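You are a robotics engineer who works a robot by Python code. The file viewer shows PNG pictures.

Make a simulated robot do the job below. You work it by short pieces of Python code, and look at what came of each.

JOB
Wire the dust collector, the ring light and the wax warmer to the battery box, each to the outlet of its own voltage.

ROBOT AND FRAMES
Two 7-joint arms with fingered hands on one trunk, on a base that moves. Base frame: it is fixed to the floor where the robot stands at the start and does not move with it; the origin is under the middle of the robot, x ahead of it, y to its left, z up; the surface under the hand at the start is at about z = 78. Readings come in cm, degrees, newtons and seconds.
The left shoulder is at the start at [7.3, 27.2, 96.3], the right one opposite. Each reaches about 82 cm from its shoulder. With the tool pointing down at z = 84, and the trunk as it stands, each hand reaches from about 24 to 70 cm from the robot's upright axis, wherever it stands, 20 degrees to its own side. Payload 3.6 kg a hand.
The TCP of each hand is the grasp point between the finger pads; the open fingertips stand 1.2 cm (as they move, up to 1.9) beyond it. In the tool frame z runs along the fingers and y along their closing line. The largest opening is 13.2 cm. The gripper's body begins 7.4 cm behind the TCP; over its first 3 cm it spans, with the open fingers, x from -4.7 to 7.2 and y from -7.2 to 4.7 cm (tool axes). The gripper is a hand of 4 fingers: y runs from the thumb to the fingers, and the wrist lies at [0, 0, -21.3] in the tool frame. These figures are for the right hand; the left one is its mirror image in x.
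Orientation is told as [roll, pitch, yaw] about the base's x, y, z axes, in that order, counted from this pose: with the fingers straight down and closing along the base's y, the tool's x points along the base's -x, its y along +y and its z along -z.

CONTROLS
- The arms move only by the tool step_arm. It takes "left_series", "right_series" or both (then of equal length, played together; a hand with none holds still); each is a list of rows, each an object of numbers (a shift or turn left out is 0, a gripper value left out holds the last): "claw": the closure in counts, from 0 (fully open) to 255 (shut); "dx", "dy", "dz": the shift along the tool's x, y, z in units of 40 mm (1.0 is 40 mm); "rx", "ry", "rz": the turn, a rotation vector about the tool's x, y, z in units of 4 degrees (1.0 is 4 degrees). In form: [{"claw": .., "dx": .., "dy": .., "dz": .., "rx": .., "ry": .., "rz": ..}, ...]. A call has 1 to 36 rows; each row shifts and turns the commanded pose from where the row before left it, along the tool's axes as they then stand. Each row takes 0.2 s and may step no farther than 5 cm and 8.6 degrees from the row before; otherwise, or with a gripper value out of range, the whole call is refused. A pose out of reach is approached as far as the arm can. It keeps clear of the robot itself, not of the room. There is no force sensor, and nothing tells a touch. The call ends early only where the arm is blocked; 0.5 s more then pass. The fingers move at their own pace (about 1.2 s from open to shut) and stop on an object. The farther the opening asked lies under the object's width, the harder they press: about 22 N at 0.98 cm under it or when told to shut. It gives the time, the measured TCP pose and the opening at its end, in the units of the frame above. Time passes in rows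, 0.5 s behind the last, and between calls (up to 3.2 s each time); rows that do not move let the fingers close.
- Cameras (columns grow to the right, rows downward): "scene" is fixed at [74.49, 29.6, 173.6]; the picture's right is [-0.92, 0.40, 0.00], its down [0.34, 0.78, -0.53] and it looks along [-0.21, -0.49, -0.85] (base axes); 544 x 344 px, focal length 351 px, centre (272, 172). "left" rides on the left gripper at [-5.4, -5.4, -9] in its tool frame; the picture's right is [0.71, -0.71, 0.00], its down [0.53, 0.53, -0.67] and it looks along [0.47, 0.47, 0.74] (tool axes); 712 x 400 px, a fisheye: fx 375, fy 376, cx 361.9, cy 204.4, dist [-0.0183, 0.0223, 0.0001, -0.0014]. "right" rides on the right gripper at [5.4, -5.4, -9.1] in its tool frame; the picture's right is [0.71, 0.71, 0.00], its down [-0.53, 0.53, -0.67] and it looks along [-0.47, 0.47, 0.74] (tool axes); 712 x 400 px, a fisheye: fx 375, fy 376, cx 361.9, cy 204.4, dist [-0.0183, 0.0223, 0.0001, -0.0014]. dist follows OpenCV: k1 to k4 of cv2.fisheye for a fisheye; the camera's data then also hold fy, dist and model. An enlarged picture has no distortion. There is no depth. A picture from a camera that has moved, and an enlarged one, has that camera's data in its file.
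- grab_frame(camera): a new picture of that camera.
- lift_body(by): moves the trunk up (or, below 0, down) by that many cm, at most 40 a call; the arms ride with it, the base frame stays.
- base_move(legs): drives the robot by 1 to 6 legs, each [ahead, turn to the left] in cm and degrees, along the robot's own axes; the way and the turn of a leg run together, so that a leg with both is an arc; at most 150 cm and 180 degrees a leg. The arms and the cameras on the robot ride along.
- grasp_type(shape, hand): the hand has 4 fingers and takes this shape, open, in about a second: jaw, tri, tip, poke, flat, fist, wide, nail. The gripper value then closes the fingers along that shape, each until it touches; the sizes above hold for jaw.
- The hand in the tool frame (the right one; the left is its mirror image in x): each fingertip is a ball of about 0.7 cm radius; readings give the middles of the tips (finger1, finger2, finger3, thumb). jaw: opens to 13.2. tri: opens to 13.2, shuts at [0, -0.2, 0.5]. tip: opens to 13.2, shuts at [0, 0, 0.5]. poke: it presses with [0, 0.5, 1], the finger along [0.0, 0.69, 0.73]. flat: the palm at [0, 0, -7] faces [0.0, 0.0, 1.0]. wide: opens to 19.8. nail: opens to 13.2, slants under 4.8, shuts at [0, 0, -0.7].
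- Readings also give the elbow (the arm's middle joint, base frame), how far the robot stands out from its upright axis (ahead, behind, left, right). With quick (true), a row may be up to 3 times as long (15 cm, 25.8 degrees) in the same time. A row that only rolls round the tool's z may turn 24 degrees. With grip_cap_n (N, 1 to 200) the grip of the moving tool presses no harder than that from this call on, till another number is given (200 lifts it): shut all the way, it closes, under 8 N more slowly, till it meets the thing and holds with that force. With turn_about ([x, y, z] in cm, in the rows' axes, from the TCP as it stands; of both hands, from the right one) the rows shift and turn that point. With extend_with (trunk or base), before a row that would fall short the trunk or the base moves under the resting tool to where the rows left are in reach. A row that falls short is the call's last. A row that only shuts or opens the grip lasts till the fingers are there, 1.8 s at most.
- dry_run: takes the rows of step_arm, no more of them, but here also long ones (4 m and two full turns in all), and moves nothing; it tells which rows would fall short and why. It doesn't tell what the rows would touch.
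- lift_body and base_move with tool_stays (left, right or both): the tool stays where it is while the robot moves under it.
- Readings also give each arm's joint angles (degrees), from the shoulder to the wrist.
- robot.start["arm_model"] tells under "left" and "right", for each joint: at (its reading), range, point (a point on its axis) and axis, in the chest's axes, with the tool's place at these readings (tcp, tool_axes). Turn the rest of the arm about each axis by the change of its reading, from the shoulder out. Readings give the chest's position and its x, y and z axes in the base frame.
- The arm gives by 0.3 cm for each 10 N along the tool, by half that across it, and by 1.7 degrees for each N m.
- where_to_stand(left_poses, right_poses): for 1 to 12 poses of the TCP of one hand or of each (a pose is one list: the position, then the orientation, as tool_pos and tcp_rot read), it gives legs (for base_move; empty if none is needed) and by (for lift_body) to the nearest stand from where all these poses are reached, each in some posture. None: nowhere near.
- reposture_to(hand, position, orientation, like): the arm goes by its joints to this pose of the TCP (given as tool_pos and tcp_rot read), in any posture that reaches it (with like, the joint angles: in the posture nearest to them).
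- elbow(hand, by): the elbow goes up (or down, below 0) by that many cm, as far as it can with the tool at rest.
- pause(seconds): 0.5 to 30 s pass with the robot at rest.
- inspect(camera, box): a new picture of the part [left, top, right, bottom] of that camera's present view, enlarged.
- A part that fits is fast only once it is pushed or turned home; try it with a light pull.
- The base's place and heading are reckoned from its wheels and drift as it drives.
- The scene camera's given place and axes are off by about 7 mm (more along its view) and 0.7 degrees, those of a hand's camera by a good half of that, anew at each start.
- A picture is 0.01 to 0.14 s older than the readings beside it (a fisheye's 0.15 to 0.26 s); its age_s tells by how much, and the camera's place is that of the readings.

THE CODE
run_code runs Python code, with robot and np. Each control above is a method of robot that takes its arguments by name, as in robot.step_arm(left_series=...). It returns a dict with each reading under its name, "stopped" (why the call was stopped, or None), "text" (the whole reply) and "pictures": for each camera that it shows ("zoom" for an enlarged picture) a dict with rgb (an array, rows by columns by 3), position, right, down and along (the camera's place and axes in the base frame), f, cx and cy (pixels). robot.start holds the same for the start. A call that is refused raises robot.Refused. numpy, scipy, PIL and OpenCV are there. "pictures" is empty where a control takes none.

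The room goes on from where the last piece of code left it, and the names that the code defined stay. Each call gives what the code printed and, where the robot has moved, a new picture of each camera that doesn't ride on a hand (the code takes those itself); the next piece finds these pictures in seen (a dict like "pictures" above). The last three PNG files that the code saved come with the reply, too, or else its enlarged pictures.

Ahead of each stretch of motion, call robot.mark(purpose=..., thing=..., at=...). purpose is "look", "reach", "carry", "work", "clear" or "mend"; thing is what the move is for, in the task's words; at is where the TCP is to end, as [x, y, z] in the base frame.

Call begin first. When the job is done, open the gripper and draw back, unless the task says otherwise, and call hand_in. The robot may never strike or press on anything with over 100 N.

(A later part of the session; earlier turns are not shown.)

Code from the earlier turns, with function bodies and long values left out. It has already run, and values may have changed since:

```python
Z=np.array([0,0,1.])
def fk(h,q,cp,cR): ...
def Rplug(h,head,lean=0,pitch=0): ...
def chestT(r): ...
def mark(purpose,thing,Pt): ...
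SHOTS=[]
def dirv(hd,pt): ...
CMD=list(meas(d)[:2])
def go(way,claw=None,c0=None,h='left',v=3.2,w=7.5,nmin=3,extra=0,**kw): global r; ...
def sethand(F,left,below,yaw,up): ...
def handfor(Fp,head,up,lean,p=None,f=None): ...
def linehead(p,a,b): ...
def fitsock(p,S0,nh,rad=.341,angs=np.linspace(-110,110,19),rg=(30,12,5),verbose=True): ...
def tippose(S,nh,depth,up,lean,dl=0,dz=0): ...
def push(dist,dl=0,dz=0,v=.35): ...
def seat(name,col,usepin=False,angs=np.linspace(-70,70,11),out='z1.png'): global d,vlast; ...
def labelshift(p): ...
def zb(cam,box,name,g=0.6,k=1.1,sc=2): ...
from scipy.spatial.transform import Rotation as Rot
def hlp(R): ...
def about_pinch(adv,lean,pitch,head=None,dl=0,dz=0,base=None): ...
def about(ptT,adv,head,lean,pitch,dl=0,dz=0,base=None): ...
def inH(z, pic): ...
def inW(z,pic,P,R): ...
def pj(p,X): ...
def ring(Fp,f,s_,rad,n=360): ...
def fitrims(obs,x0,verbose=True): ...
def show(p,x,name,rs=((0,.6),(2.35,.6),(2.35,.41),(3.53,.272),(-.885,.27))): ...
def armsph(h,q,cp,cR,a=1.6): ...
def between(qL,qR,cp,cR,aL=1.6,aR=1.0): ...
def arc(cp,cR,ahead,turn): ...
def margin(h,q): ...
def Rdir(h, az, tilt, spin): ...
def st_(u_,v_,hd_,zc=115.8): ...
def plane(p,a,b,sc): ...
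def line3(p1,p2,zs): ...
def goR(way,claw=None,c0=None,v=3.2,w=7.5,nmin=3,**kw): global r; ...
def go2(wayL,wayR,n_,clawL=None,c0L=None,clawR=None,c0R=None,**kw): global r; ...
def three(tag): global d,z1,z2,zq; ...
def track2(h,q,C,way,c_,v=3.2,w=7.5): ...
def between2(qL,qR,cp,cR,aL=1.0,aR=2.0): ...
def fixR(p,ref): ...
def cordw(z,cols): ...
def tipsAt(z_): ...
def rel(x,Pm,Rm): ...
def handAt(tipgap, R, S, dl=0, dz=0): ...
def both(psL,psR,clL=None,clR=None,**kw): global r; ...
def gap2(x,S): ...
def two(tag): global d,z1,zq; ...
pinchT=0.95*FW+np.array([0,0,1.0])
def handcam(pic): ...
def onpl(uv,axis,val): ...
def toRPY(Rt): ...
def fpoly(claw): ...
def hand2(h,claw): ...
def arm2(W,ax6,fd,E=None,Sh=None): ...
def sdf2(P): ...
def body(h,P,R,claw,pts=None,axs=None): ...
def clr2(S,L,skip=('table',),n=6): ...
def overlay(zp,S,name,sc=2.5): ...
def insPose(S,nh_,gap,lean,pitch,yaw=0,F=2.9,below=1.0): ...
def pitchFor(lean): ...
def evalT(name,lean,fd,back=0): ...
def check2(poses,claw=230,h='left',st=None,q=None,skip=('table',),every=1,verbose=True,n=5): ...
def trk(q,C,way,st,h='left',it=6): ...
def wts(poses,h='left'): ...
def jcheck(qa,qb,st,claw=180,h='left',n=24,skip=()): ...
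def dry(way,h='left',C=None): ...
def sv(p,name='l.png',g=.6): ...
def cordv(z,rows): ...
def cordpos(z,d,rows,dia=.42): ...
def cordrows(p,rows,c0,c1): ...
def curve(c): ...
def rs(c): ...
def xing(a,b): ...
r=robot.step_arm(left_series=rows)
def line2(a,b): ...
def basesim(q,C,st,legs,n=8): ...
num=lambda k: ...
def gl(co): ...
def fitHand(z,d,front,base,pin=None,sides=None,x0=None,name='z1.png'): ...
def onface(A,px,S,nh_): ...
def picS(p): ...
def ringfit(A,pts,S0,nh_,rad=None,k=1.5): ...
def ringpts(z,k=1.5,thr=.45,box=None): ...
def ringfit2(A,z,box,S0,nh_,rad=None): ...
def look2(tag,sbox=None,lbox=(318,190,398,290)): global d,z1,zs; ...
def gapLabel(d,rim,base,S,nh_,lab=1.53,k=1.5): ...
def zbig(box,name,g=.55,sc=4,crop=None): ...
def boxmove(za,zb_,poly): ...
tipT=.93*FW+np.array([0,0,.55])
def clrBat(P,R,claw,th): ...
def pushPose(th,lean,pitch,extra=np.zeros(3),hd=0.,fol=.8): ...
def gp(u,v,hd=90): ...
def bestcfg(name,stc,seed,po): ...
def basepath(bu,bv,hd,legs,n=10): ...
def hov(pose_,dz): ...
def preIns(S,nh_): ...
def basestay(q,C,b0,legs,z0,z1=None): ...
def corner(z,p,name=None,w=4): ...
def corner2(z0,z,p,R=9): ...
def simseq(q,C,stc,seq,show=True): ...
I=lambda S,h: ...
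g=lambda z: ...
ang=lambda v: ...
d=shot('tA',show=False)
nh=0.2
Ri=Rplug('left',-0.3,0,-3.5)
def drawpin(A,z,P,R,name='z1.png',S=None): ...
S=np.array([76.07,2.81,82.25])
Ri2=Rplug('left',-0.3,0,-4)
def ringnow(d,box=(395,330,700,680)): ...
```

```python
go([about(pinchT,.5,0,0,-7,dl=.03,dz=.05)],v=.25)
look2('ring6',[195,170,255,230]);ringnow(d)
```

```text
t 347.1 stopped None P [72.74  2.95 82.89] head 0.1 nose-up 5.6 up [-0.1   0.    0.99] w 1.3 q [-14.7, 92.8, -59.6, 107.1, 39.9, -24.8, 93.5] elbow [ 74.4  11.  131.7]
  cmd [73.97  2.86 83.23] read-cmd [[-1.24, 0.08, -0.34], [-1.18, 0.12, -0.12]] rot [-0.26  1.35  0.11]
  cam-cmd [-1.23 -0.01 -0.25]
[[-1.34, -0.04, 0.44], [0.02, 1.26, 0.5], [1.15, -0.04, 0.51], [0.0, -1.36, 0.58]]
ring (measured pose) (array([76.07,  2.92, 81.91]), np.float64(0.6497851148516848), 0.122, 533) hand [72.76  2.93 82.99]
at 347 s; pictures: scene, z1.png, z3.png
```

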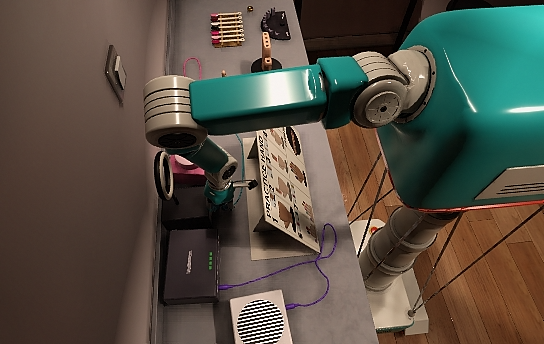

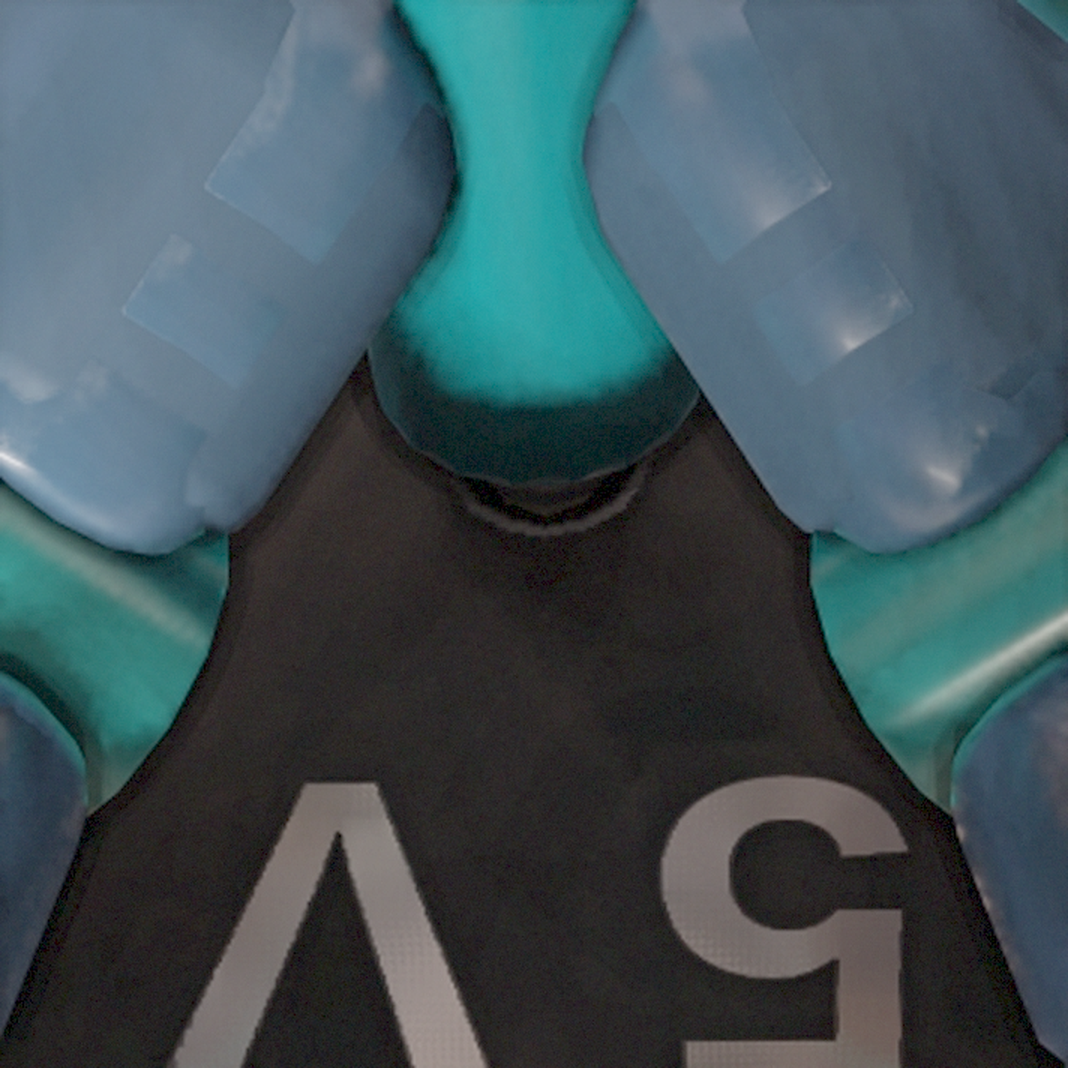

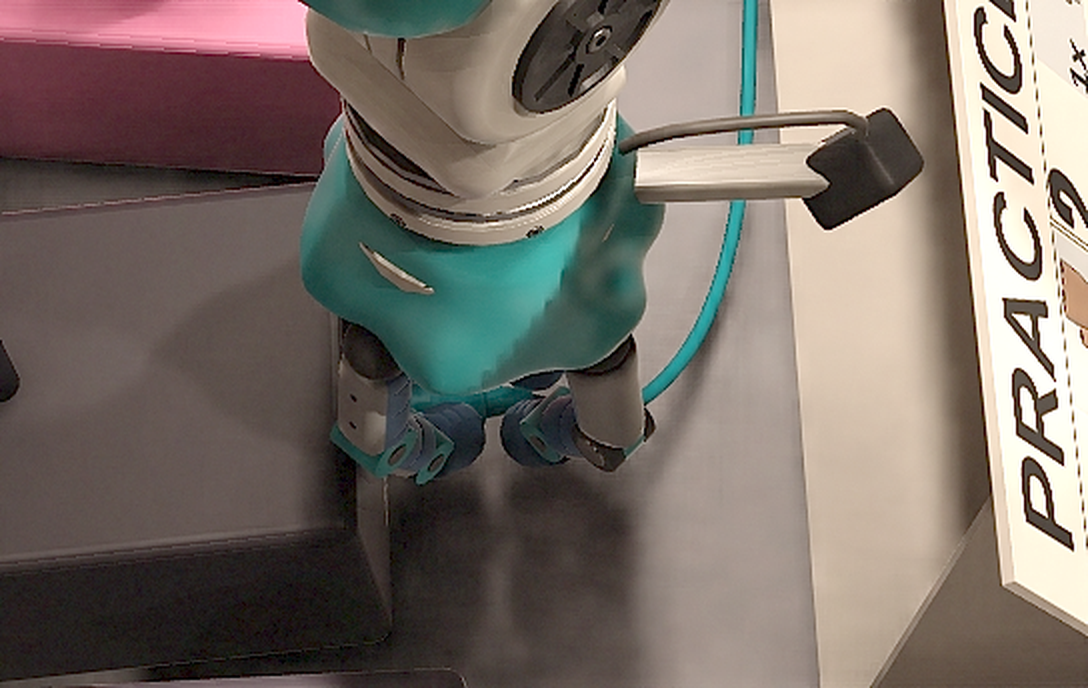

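```python
zh=zb('left',[318,140,398,260],'z2.png',g=0.5,k=1.2,sc=1.5)
Pm,Rm,_=d['meas'];print(Pm,hlp(Rm))
def knuck(P,R,claw,S,nh_):
    S_,L_=body('left',P,R,claw);n=dirv(nh_,0);a=(S-S_[:,:3])@n;b=S_[:,2]-85.55
    dd=np.where((a>0)&(b>0),np.hypot(a,b),np.maximum(a,b))-S_[:,3];i=dd.argmin();return round(float(dd[i]),2),S_[i,:3].round(2).tolist(),L_[i]
print(knuck(Pm,Rm,232,S,nh))
for pt in (-6,-8,-10,-12,-14):
    print(pt,knuck(*about(pinchT,.55,0,0,pt,base=(Pm,Rm)),232,S,nh))
print(r['chest position'],r['chest axes'],r['robot x, y, heading'])
print(r['text'][:200])
sv(d['pic'],'a.png')
```

```text
[72.76  2.93 82.99] [ 0.1   0.26 -5.68]
(0.29, [75.85, 5.32, 85.81], np.str_('knuck'))
-6 (-0.02, [75.53, 5.45, 85.94], np.str_('fing'))
-8 (0.11, [75.4, 5.45, 85.97], np.str_('fing'))
-10 (0.24, [75.14, 5.26, 85.53], np.str_('fing'))
-12 (0.36, [75.02, 5.26, 85.56], np.str_('fing'))
-14 (0.48, [74.9, 5.26, 85.58], np.str_('fing'))
[17.2, 7.11, 131.73] [[-0.2569, -0.9664, -0.0019], [0.9664, -0.2569, 0.0019], [-0.0023, -0.0013, 1.0]] [17.38, 7.35, -104.9]
clock: 347.1
left_tool_pos: [71.08, -16.09, 82.09]
left_tcp_rot: [4.1, 3.8, -149.8]
left_grip_width: 1.3
left_shape: jaw
left_fingertips: [[-1.34, -0.04, 0.44], [0.02, 1.26, 0.5], [1.15, -0.04, 0.51],
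at 347 s; pictures: z2.png, a.png
```

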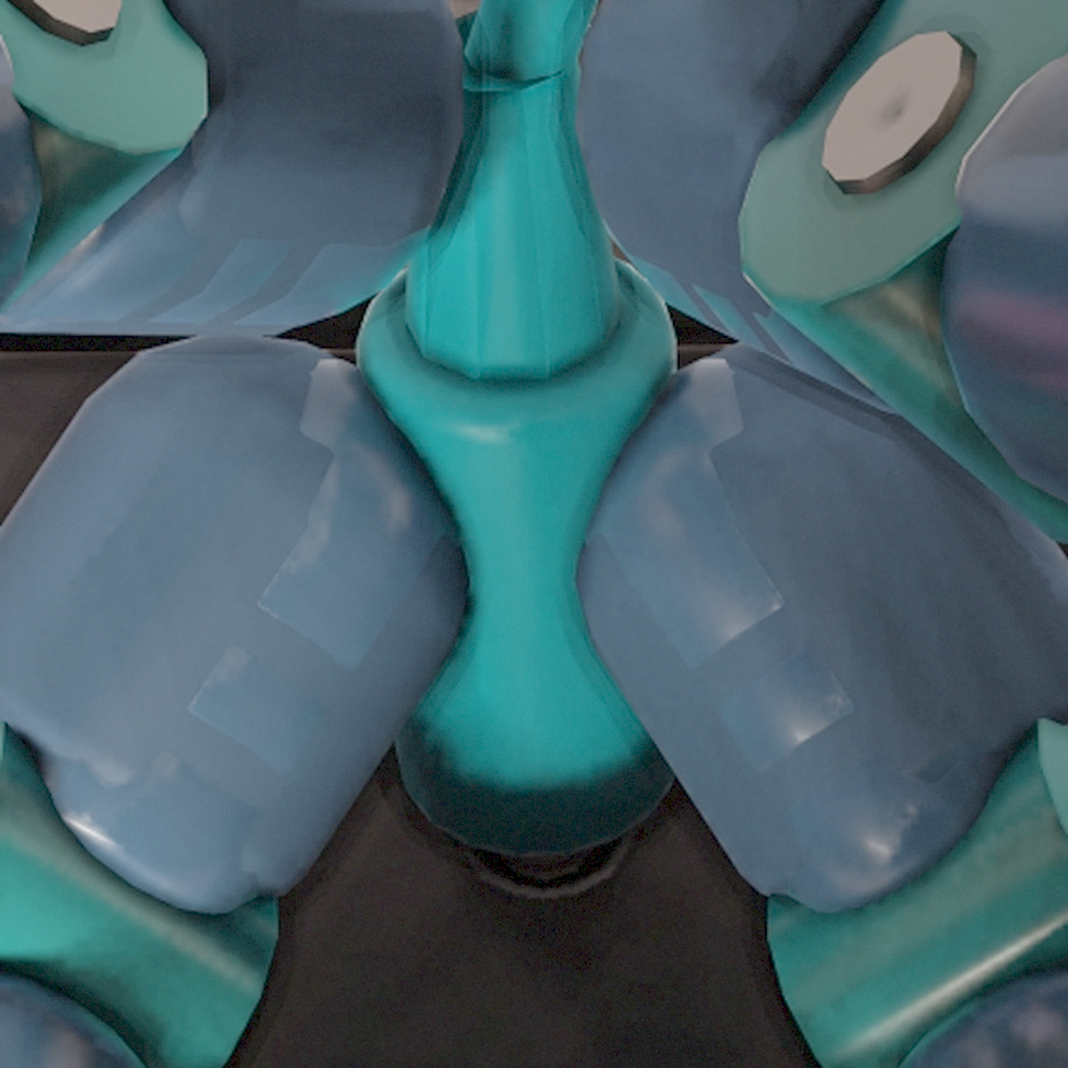

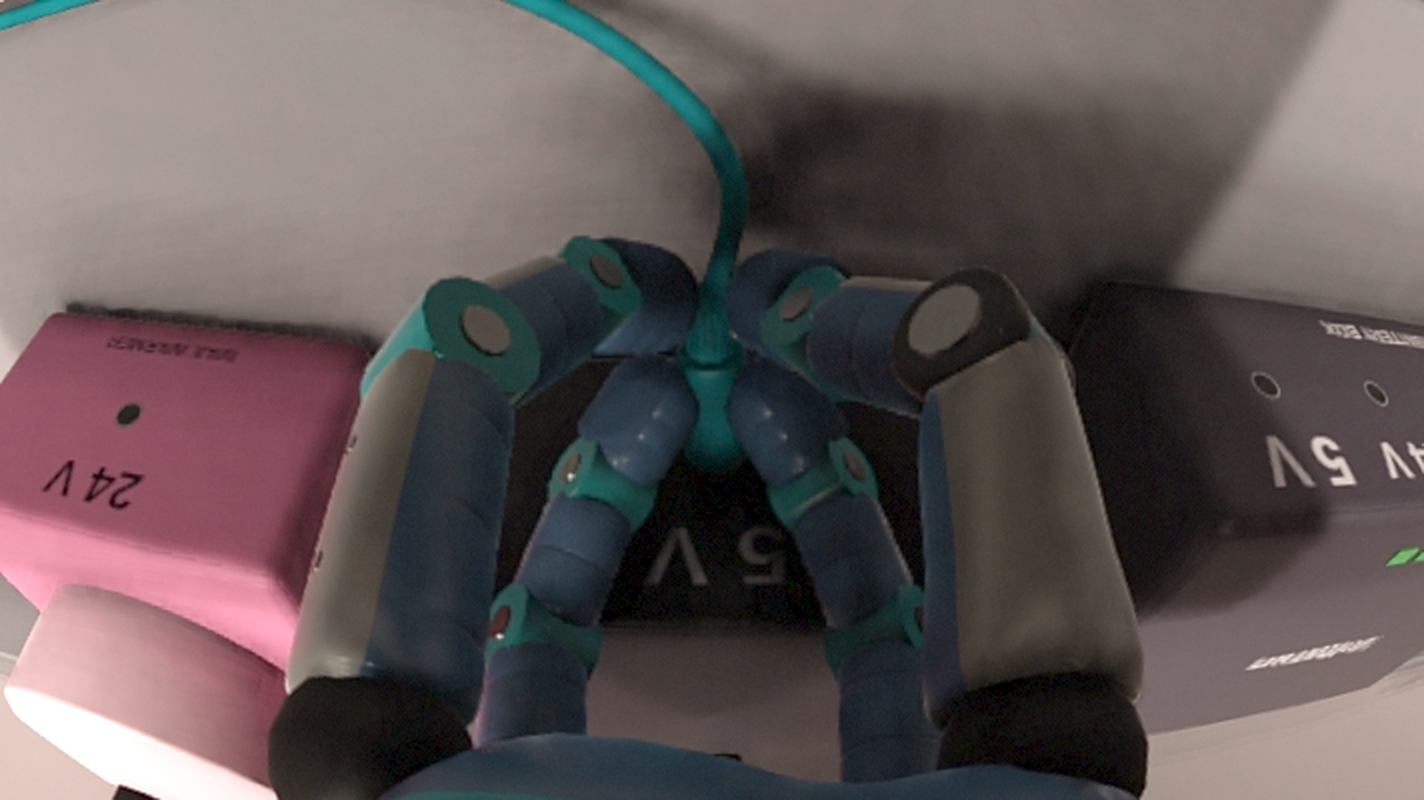

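```python
front=[(398,757),(406,786),(430,818),(465,843),(508,853),(548,856),(590,847),(632,828),(660,800),(671,778)]
base=[(406,310),(420,350),(445,364),(478,377),(515,378),(552,375),(578,360),(606,338),(620,302)]
sides=[(357,350),(677,350)]
dm=dict(d);dm['cmd']=(Pm,Rm)
x,(p2,f2),A=fitHand(zh,dm,front,base,sides=sides)
n=dirv(nh,0);f=dirv(x[3],x[4]);t=((S-x[:3])@n)/(f@n);print('gap',t,'axis at face',(x[:3]+f*t-S).round(2))
print(pj(A,ring(S,n,0,.358,8))*1.5)
```

```text
[75.49  2.99 82.25  2.2   6.02] [0. 2. 2. 1. 0. 2. 1. 1. 1. 3. 1. 1. 2. 1. 0. 3. 2. 3. 1. 0. 5.]
in hand F 2.64 left 0.06 below 1.01 yaw 2.1 up 0.4
gap 0.5840107945555656 axis at face [-0.    0.21  0.06]
[[578.97 835.84]
 [548.25 887.24]
 [478.09 900.38]
 [422.96 864.73]
 [424.75 808.53]
 [480.32 774.1 ]
 [548.25 785.99]
 [578.97 835.84]]
at 347 s; pictures: z1.png
```

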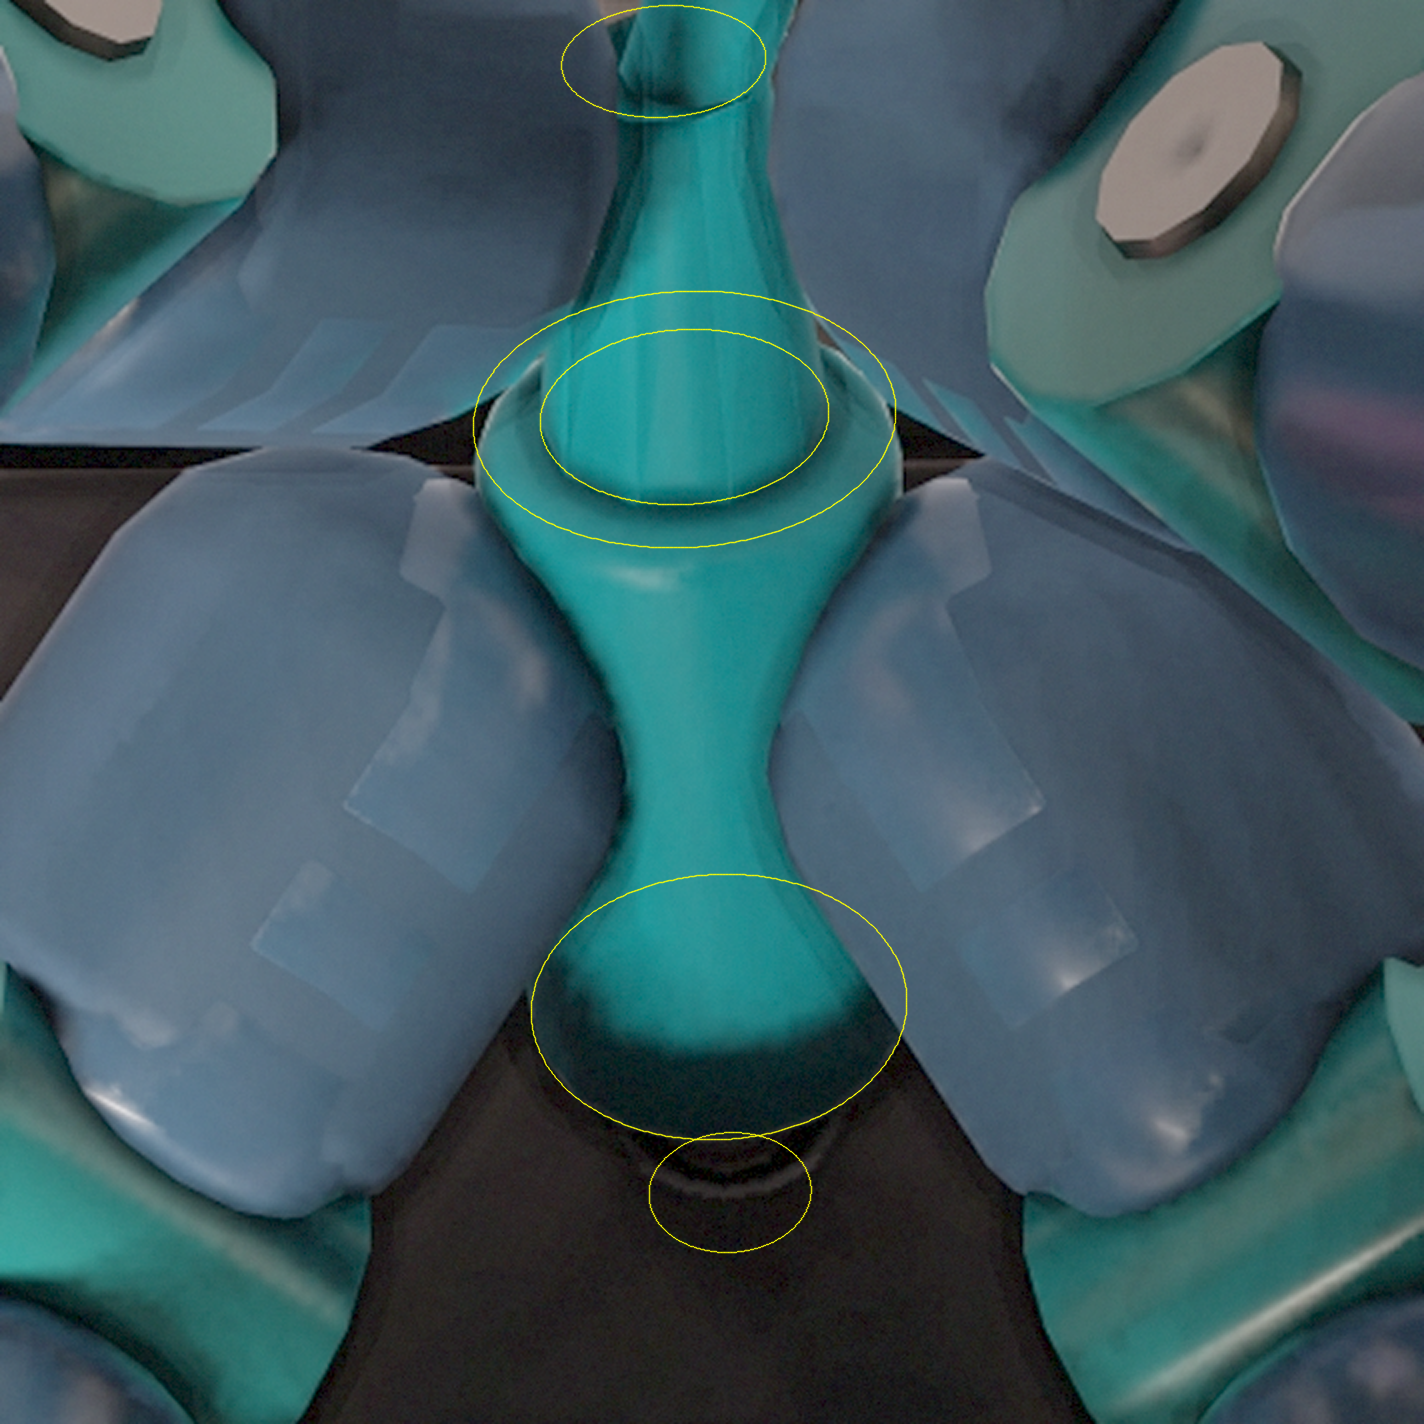

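```python
for s_ in SHOTS[-62:]:
    Pm_,Rm_,Ps_=s_['meas'];Pc,Rc=s_['cmd'];h_=hlp(Rc);f_=dirv(h_[0],0);l_=np.cross(Z,f_)
    e=Pm_-Pc;rv=np.degrees(Rot.from_matrix(Rm_@Rc.T).as_rotvec())
    print(s_['name'],Pc.round(2),h_.round(0),'lag %.2f lat %.2f z %.2f pitcherr %.2f'%(-e@f_,e@l_,e[2],rv@l_),[round(max(abs(t[0]),abs(t[1])),2) for t in s_['tips']])
```

```text
d20 [53.67 32.97 81.37] [  4.   1. -18.] lag 0.03 lat 0.10 z -0.03 pitcherr -0.08 [2.42, 2.31, 2.47, 2.38]
d21 [53.82 32.85 81.52] [  4.   1. -18.] lag 0.07 lat 0.13 z 0.00 pitcherr -0.07 [0.96, 0.97, 0.93, 1.13]
d22 [53.68 32.83 80.97] [ 4.  1. -4.] lag 0.11 lat 0.14 z 0.07 pitcherr -0.03 [1.18, 1.06, 1.19, 1.2]
d23 [52.98 32.83 80.37] [ 4. -0. -1.] lag 0.17 lat 0.09 z -0.01 pitcherr -0.20 [1.18, 1.24, 1.19, 1.2]
d24 [53.28 32.83 80.27] [ 4. -0. -1.] lag 0.13 lat 0.09 z 0.04 pitcherr -0.21 [2.34, 2.37, 2.19, 2.29]
d25 [50.89 32.9  79.98] [-1.  0. -1.] lag 0.10 lat 0.04 z 0.21 pitcherr -0.03 [2.14, 2.22, 2.19, 2.19]
d26 [50.54 32.8  82.18] [-1.  0. -1.] lag 0.15 lat 0.03 z 0.05 pitcherr 0.05 [1.13, 1.49, 1.57, 1.14]
d27 [52.81 32.79 82.83] [ 4.  1. -6.] lag 0.15 lat 0.07 z 0.09 pitcherr -0.11 [1.2, 1.39, 1.43, 1.28]
d28 [53.78 32.67 82.98] [ 4.  1. -6.] lag 0.13 lat 0.06 z 0.06 pitcherr -0.16 [1.27, 1.34, 1.29, 1.35]
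d29 [54.47 32.76 83.26] [ 4.  1. -6.] lag 0.46 lat 0.05 z -0.06 pitcherr 0.29 [1.27, 1.34, 1.29, 1.35]
d30 [54.81 32.79 83.19] [  4.   1. -10.] lag 0.44 lat -0.00 z -0.11 pitcherr 0.60 [1.26, 1.34, 1.29, 1.35]
d31 [55.18 32.82 83.12] [  4.   1. -14.] lag 0.58 lat 0.10 z -0.19 pitcherr 0.68 [1.17, 1.34, 1.29, 1.31]
d32 [55.24 32.83 83.06] [  4.   1. -16.] lag 0.62 lat 0.07 z -0.20 pitcherr 0.93 [1.31, 1.18, 1.29, 1.31]
d33 [54.3  32.75 82.91] [  4.   1. -16.] lag -0.22 lat 0.09 z 0.03 pitcherr 0.10 [1.19, 1.32, 1.35, 1.31]
d34 [48.5 33.  92. ] [ -0.  -0. -12.] lag 0.05 lat 0.03 z -0.07 pitcherr -0.19 [2.57, 2.63, 2.69, 2.57]
edge [30.95 37.98 89.  ] [ 45.   0. -15.] lag -0.01 lat 0.05 z 0.03 pitcherr -0.03 [2.57, 2.63, 2.69, 2.57]
c1 [27.2 33.  63. ] [ 45.  -0. -36.] lag -0.01 lat -0.04 z 0.09 pitcherr 0.14 [3.09, 3.08, 3.1, 3.24]
c2 [30.69 30.39 58.2 ] [ 45.  -0. -42.] lag 0.04 lat -0.00 z 0.14 pitcherr -0.02 [3.09, 3.08, 3.1, 3.24]
c3 [34.71 34.09 53.3 ] [ 45.  -0. -42.] lag 0.16 lat 0.03 z 0.12 pitcherr 0.15 [2.46, 2.56, 2.38, 2.41]
c4 [34.83 34.21 53.11] [ 45.  -0. -42.] lag 0.23 lat 0.05 z 0.11 pitcherr 0.13 [0.46, 0.6, 0.38, 0.61]
c5 [30.3 32.5 62. ] [ 45.  -0. -38.] lag 0.07 lat 0.07 z 0.07 pitcherr -0.09 [0.46, 0.6, 0.38, 0.61]
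c6 [31.5 35.  92. ] [ 30.  -0. -14.] lag -0.09 lat -0.13 z 0.01 pitcherr 0.06 [0.46, 0.6, 0.38, 0.61]
p2a [41.87 19.19 86.98] [80. -0. -1.] lag -0.03 lat 0.13 z 0.12 pitcherr -0.09 [2.44, 2.42, 2.46, 2.38]
p2a [41.87 19.19 86.98] [80. -0. -1.] lag -0.03 lat 0.13 z 0.12 pitcherr -0.09 [2.44, 2.42, 2.46, 2.38]
p2a [41.87 19.19 86.98] [80. -0. -1.] lag -0.03 lat 0.13 z 0.12 pitcherr -0.09 [2.44, 2.42, 2.46, 2.38]
p2b [40.8  19.87 87.18] [81. -0. -1.] lag -0.01 lat 0.05 z -0.06 pitcherr 0.00 [2.44, 2.42, 2.46, 2.38]
p2c [42.3  18.89 80.58] [80. -0. -1.] lag -0.06 lat 0.01 z -0.07 pitcherr 0.17 [2.32, 2.34, 2.26, 2.34]
p2d [42.44 18.86 80.02] [80. -0. -1.] lag 0.01 lat 0.09 z 0.15 pitcherr 0.36 [2.19, 2.17, 2.21, 2.26]
p2e [42.44 18.86 83.22] [80. -0. -1.] lag -0.03 lat 0.02 z -0.08 pitcherr 0.03 [0.95, 1.52, 1.35, 1.08]
p2f [63.3 26.  85.6] [ 2. -6. -4.] lag -0.02 lat 0.13 z -0.14 pitcherr 0.18 [0.95, 1.52, 1.35, 1.08]
p2g [68.16 26.17 83.23] [ 2. -3. -4.] lag -0.05 lat 0.05 z -0.05 pitcherr 0.07 [0.95, 1.52, 1.35, 1.0]
p2h [69.06 26.15 83.18] [ 2. -3. -4.] lag 0.05 lat 0.08 z -0.18 pitcherr 0.26 [0.95, 1.4, 1.35, 1.0]
p2i [69.55 26.16 83.16] [ 2. -3. -8.] lag 0.34 lat 0.05 z -0.18 pitcherr 0.58 [0.95, 1.4, 1.35, 1.0]
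p2j [70.11 26.16 83.2 ] [  2.  -3. -11.] lag 0.51 lat 0.17 z -0.30 pitcherr 0.76 [0.95, 1.4, 1.31, 1.0]
p2k [70.51 26.11 83.48] [  2.  -3. -11.] lag 0.37 lat 0.25 z -0.17 pitcherr 0.55 [0.95, 1.26, 1.31, 1.0]
p2l [70.83 26.08 83.45] [  2.  -3. -11.] lag 0.41 lat 0.26 z -0.14 pitcherr 0.37 [1.0, 1.32, 1.37, 1.03]
p2m [69.58 26.38 83.12] [  2.  -3. -11.] lag -0.01 lat -0.00 z -0.05 pitcherr 0.18 [1.11, 1.34, 1.31, 1.32]
p2n [69.51 26.38 82.71] [ 1. -6. -6.] lag 0.01 lat 0.09 z -0.13 pitcherr -0.15 [0.82, 0.88, 1.08, 0.76]
p2o [70.65 26.61 82.86] [ 0. -8. -7.] lag 0.52 lat 0.11 z -0.21 pitcherr 0.56 [0.8, 0.88, 1.17, 0.79]
p2p [69.3  26.51 82.56] [ 0. -8. -7.] lag -0.40 lat -0.03 z 0.03 pitcherr -0.33 [0.81, 1.02, 1.3, 0.79]
p2q [70.   26.64 82.74] [ 0. -8. -7.] lag 0.11 lat -0.20 z -0.18 pitcherr 0.36 [1.85, 1.77, 1.62, 1.69]
p2r [70.3  27.24 88.74] [ 0. -3. -4.] lag -0.01 lat 0.05 z -0.03 pitcherr -0.13 [1.76, 1.74, 1.79, 1.78]
k0 [73. 19. 91.] [85.  0.  0.] lag -0.10 lat 0.02 z -0.09 pitcherr 0.00 [1.86, 1.89, 1.92, 1.98]
k1 [72.8  19.52 90.81] [86.  0. -0.] lag -0.04 lat -0.05 z 0.03 pitcherr 0.11 [1.86, 1.89, 1.92, 1.98]
k2 [68.9 -1.9 83.5] [ 90. -17.   0.] lag -0.04 lat -0.11 z -0.05 pitcherr 0.12 [1.86, 1.89, 1.92, 1.98]
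k3 [68.75 -2.36 80.5 ] [ 90. -17.   0.] lag 0.04 lat -0.19 z 0.06 pitcherr 0.17 [1.86, 1.83, 1.92, 1.98]
rk0 [68.75 -2.36 80.5 ] [ 90. -17.   0.] lag 0.04 lat -0.19 z 0.06 pitcherr 0.17 [1.86, 1.83, 1.92, 1.98]
rk1 [66.5  -2.36 80.45] [ 90. -17.   0.] lag 0.07 lat -0.06 z 0.02 pitcherr 0.21 [1.99, 2.03, 1.92, 1.98]
rk2 [65.   -1.9  80.45] [ 92. -17.   0.] lag 0.01 lat -0.07 z 0.06 pitcherr 0.04 [1.93, 1.9, 1.92, 1.98]
preT [ 70.5 -14.   89. ] [90.  0. -0.] lag 0.03 lat -0.10 z 0.11 pitcherr 0.02 [2.25, 2.23, 2.23, 2.25]
preT2 [ 70.5 -14.   89. ] [90.  0. -0.] lag -0.88 lat -0.34 z 0.18 pitcherr -0.22 [2.25, 2.23, 2.23, 2.25]
tA [ 73.3 -26.5  87. ] [90. -0. -1.] lag -0.11 lat -0.09 z -0.04 pitcherr 0.20 [2.25, 2.23, 2.23, 2.25]
tA1 [ 73.3 -26.5  87. ] [90. -0. -1.] lag -0.11 lat -0.09 z -0.04 pitcherr 0.20 [2.25, 2.23, 2.23, 2.25]
tA2 [ 73.56 -26.91  80.88] [89. -2. -1.] lag -0.04 lat -0.05 z -0.03 pitcherr -0.07 [2.1, 2.23, 2.23, 2.25]
tA3 [ 73.53 -27.    79.98] [89. -2. -1.] lag 0.01 lat -0.09 z 0.19 pitcherr 0.02 [2.11, 2.23, 2.23, 2.23]
tA4 [ 73.63 -26.5   82.48] [89. -2. -1.] lag -0.11 lat -0.07 z -0.07 pitcherr -0.16 [1.34, 1.43, 1.47, 1.36]
ringpre [69.99  3.56 83.06] [ 0.  0. -4.] lag -0.03 lat 0.08 z -0.22 pitcherr -0.04 [1.34, 1.26, 1.33, 1.36]
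ring2 [71.54  2.89 83.15] [-0.  0. -3.] lag 0.00 lat 0.05 z -0.06 pitcherr -0.01 [1.34, 1.26, 1.33, 1.36]
ring3 [72.57  2.78 83.05] [-0. -0. -4.] lag 0.25 lat 0.10 z -0.11 pitcherr 0.30 [1.34, 1.26, 1.33, 1.36]
ring4 [73.04  2.8  83.12] [-0.  0. -6.] lag 0.56 lat 0.01 z -0.13 pitcherr 0.72 [1.34, 1.26, 1.33, 1.36]
ring5 [73.49  2.83 83.2 ] [-0.  0. -6.] lag 0.89 lat 0.08 z -0.13 pitcherr 1.12 [1.34, 1.26, 1.33, 1.36]
ring6 [73.97  2.86 83.23] [-0.  0. -7.] lag 1.22 lat 0.06 z -0.24 pitcherr 1.32 [1.34, 1.26, 1.15, 1.36]
at 347 s; pictures: none, as the robot has not moved
```

```python
go([about(pinchT,.1,0,0,-7,dl=.07,dz=.22)],v=.15)
look2('ring7');Pm,Rm,_=d['meas'];print(Pm.round(2),knuck(Pm,Rm,232,S,nh))
zh=zb('left',[318,140,398,260],'z2.png',g=0.5,k=1.2,sc=1.5)
```

```text
t 348.0 stopped None P [72.84  2.78 83.22] head 0.5 nose-up 5.9 up [-0.1   0.    0.99] w 1.23 q [-15.1, 93.1, -59.3, 107.5, 39.4, -25.0, 94.4] elbow [ 74.3  11.3 131.8]
  cmd [74.07  2.93 83.45] read-cmd [[-1.23, -0.15, -0.23], [-1.24, 0.13, -0.18]] rot [-0.25  1.11  0.48]
  cam-cmd [-1.24 -0.16 -0.21]
[[-1.34, -0.04, 0.44], [0.02, 1.26, 0.5], [1.15, -0.04, 0.51], [0.0, -1.36, 0.58]]
[72.84  2.87 83.24] (0.48, [74.94, 0.57, 85.73], np.str_('fing'))
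at 348 s; pictures: scene, z1.png, z2.png
```

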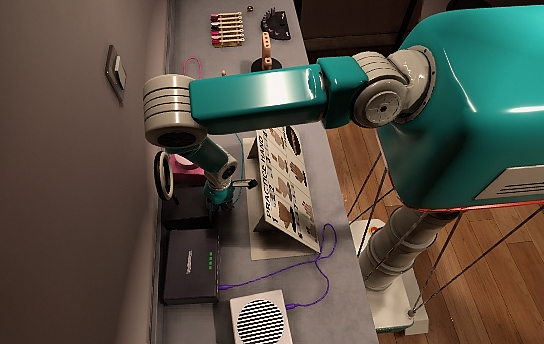

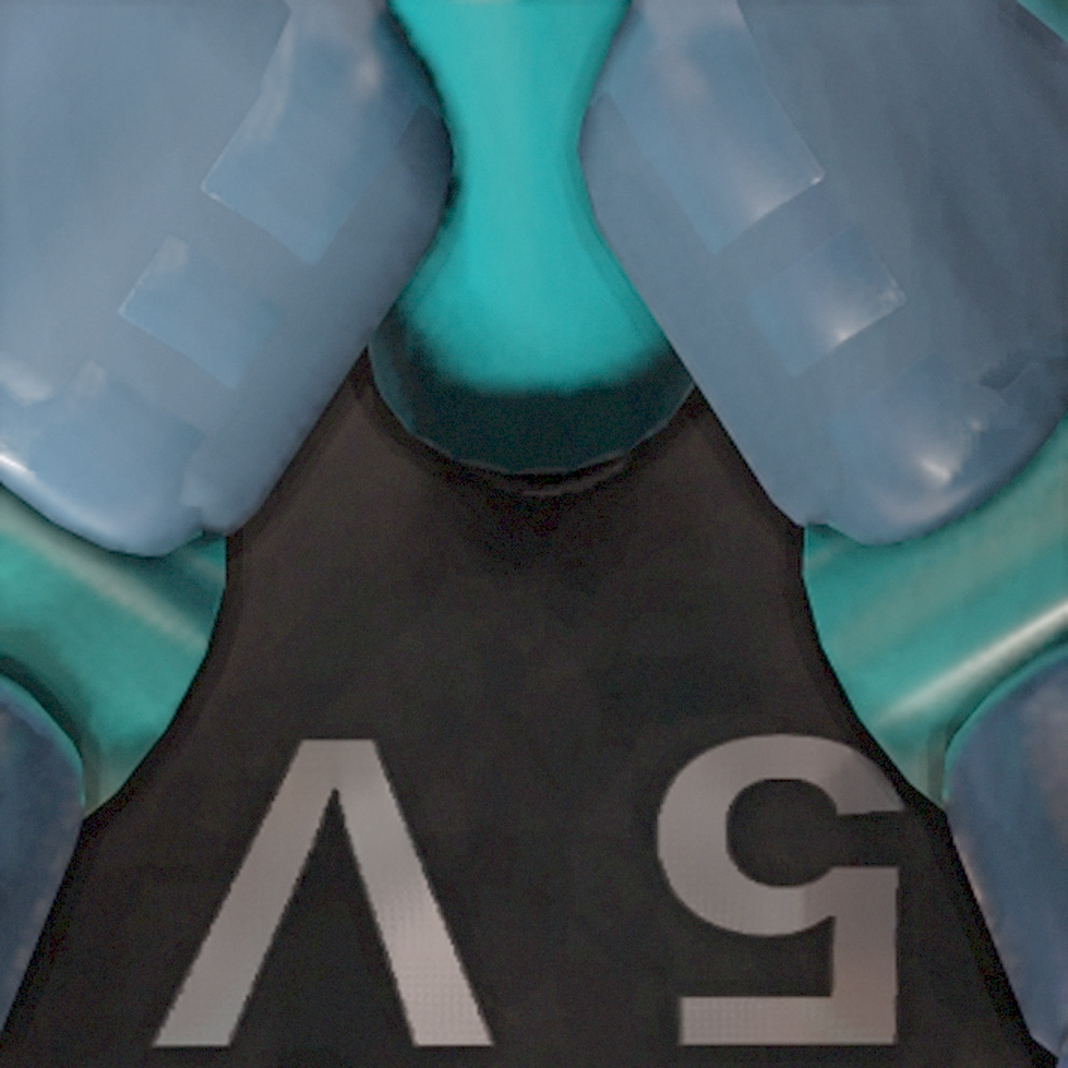

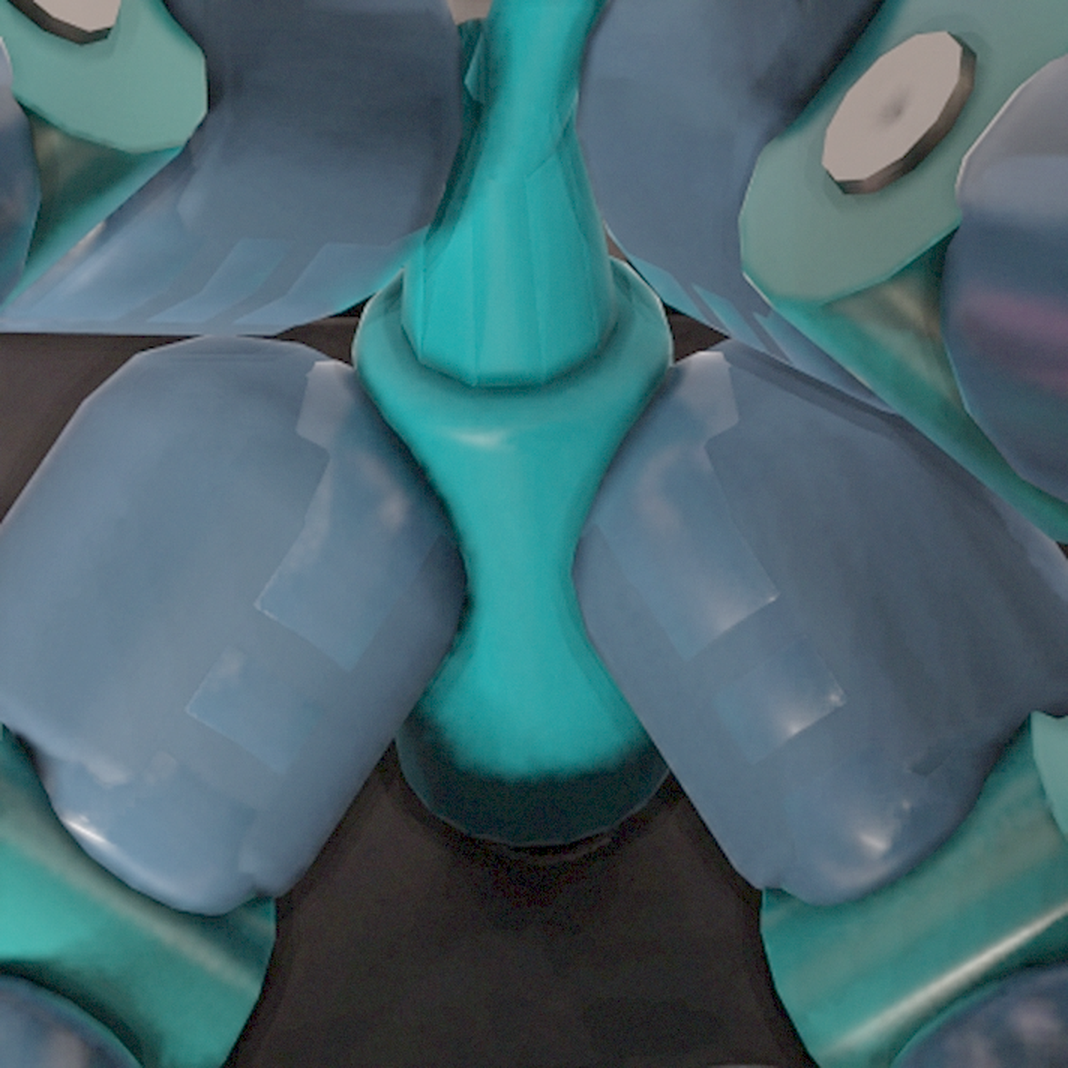

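```python
go([about(pinchT,.4,0,0,-8,dl=.03,dz=.0)],v=.2)
look2('ring8');Pm,Rm,_=d['meas'];print(Pm.round(2),knuck(Pm,Rm,232,S,nh))
zh=zb('left',[318,140,398,260],'z2.png',g=0.5,k=1.2,sc=1.5)
```

```text
t 349.2 stopped None P [72.86  2.8  83.12] head 0.6 nose-up 7.2 up [-0.13  0.01  0.99] w 1.22 q [-15.7, 92.7, -58.4, 107.8, 37.2, -26.6, 96.3] elbow [ 74.3  11.3 132.2]
  cmd [74.46  2.97 83.43] read-cmd [[-1.6, -0.17, -0.31], [-1.54, 0.0, -0.17]] rot [-0.39  0.8   0.58]
  cam-cmd [-1.61 -0.1  -0.1 ]
[[-1.34, -0.04, 0.44], [0.02, 1.26, 0.5], [1.15, -0.04, 0.51], [0.0, -1.36, 0.58]]
[72.88  2.88 83.24] (0.49, [74.93, 0.59, 85.77], np.str_('fing'))
at 349 s; pictures: scene, z1.png, z2.png
```

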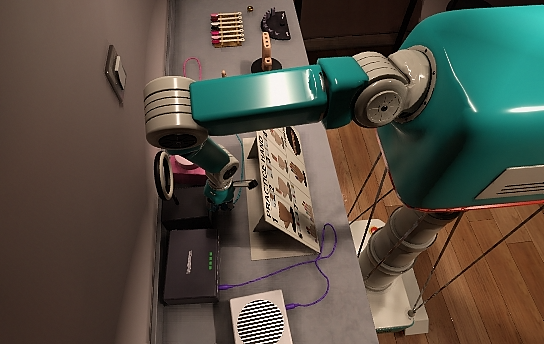

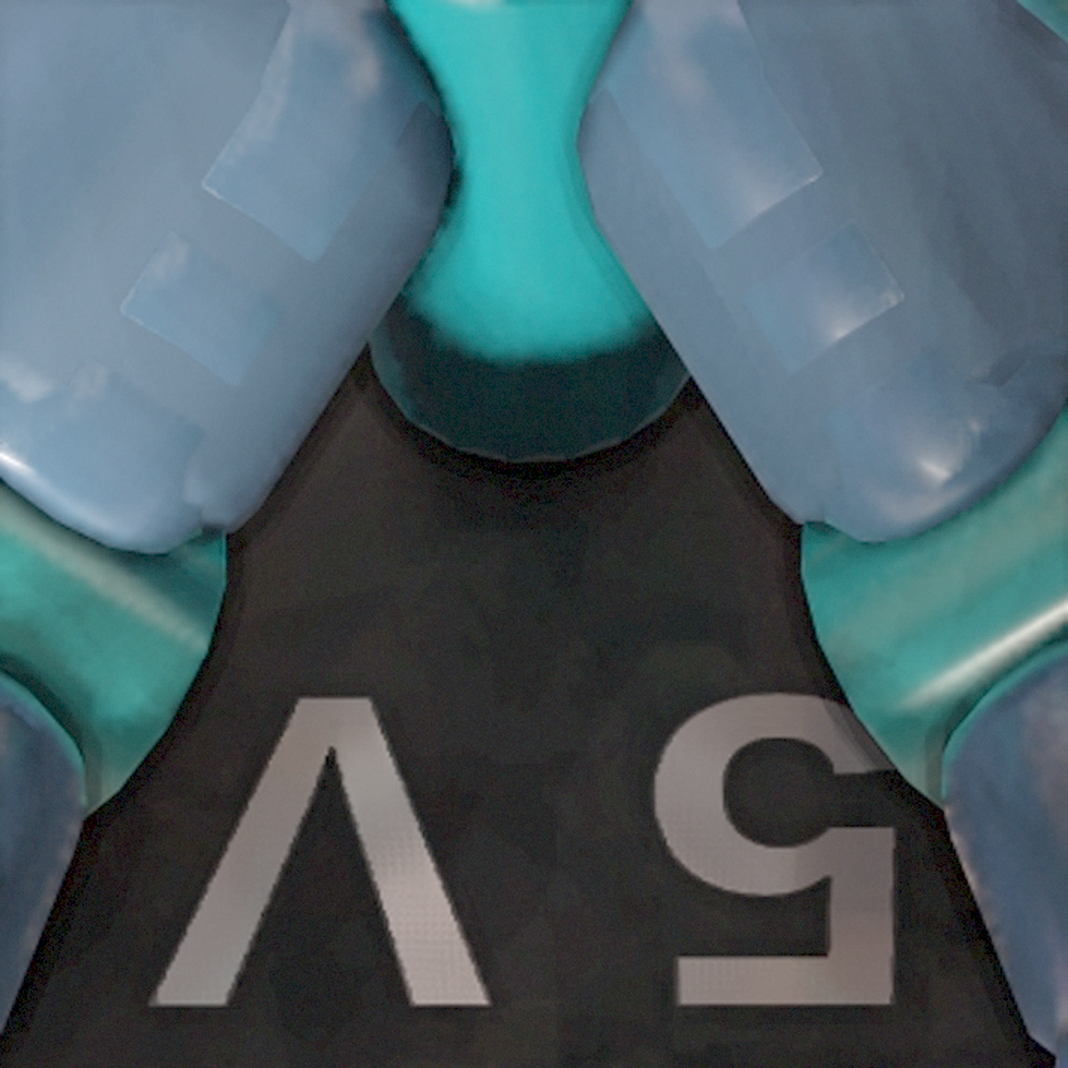

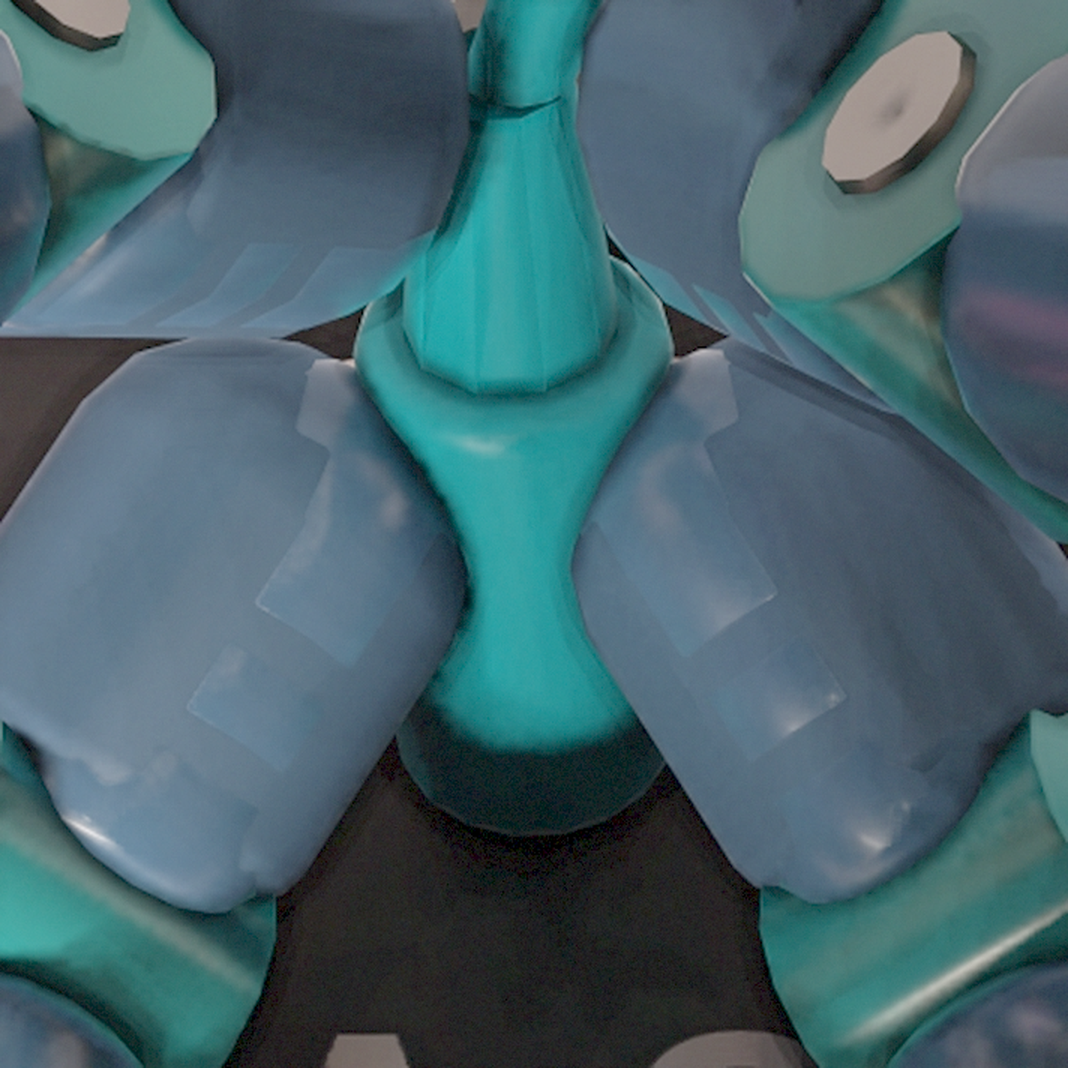

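```python
zc=zb('scene',[135,70,265,230],'z3.png',.6,1.1,2)
zP4=zb('scene',[200,60,330,270],'z2.png',.6,1.1,1.5)
print(r['chest position'],r['chest axes'],r['robot x, y, heading'])
S_,L_=body('left',Pm,Rm,232,*fk('left',np.array(r['left_joint angles']),*chestT(r))[2:]);print(clr2(S_,L_,n=12))
print(r['text'])
```

```text
[17.1, 7.08, 131.71] [[-0.257, -0.9664, -0.0022], [0.9664, -0.257, 0.0024], [-0.0028, -0.0015, 1.0]] [17.38, 7.35, -104.9]
[(-0.13, 'ringb', 'fing'), (0.08, 'ringb', 'knuck'), (4.44, 'wax', 'knuck'), (4.69, 'wax', 'fing'), (4.9, 'poster', 'wrist'), (5.16, 'bat', 'knuck'), (5.41, 'bat', 'fing'), (5.41, 'ringb', 'palm'), (6.79, 'poster', 'cam'), (7.5, 'poster', 'fore'), (7.64, 'wax', 'palm'), (7.89, 'bat', 'palm')]
clock: 349.2
left_tool_pos: [71.16, -16.27, 82.32]
left_tcp_rot: [5.4, 4.8, -149.2]
left_grip_width: 1.22
left_shape: jaw
left_fingertips: [[-1.34, -0.04, 0.44], [0.02, 1.26, 0.5], [1.15, -0.04, 0.51], [0.0, -1.36, 0.58]]
left_joint angles: [-15.7, 92.7, -58.4, 107.8, 37.2, -26.6, 96.3]
left_elbow: [74.78, -8.44, 131.38]
right_tool_pos: [-33.17, -21.18, 137.97]
right_tcp_rot: [-3.6, 19.4, 54.9]
right_grip_width: 1.11
right_shape: jaw
right_fingertips: [[1.21, 0.05, 0.5], [-0.02, 1.3, 0.49], [-1.28, -0.04, 0.53], [0.0, -1.26, 0.47]]
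right_joint angles: [81.5, 91.9, -39.5, 107.8, -78.5, 107.0, -31.3]
right_elbow: [-40.12, 7.37, 143.1]
left joints allow a turn about the tool's z of: [330.0, -260.0]
trunk travel left (down, up): [-59.5, 8.0]
robot x, y, heading: [17.38, 7.35, -104.9]
stands out: [45.9, 26.0, 65.5, 62.8]
chest position: [17.1, 7.08, 131.71]
chest axes: [[-0.257, -0.9664, -0.0022], [0.9664, -0.257, 0.0024], [-0.0028, -0.0015, 1.0]]
at 349 s; pictures: z3.png, z2.png
```

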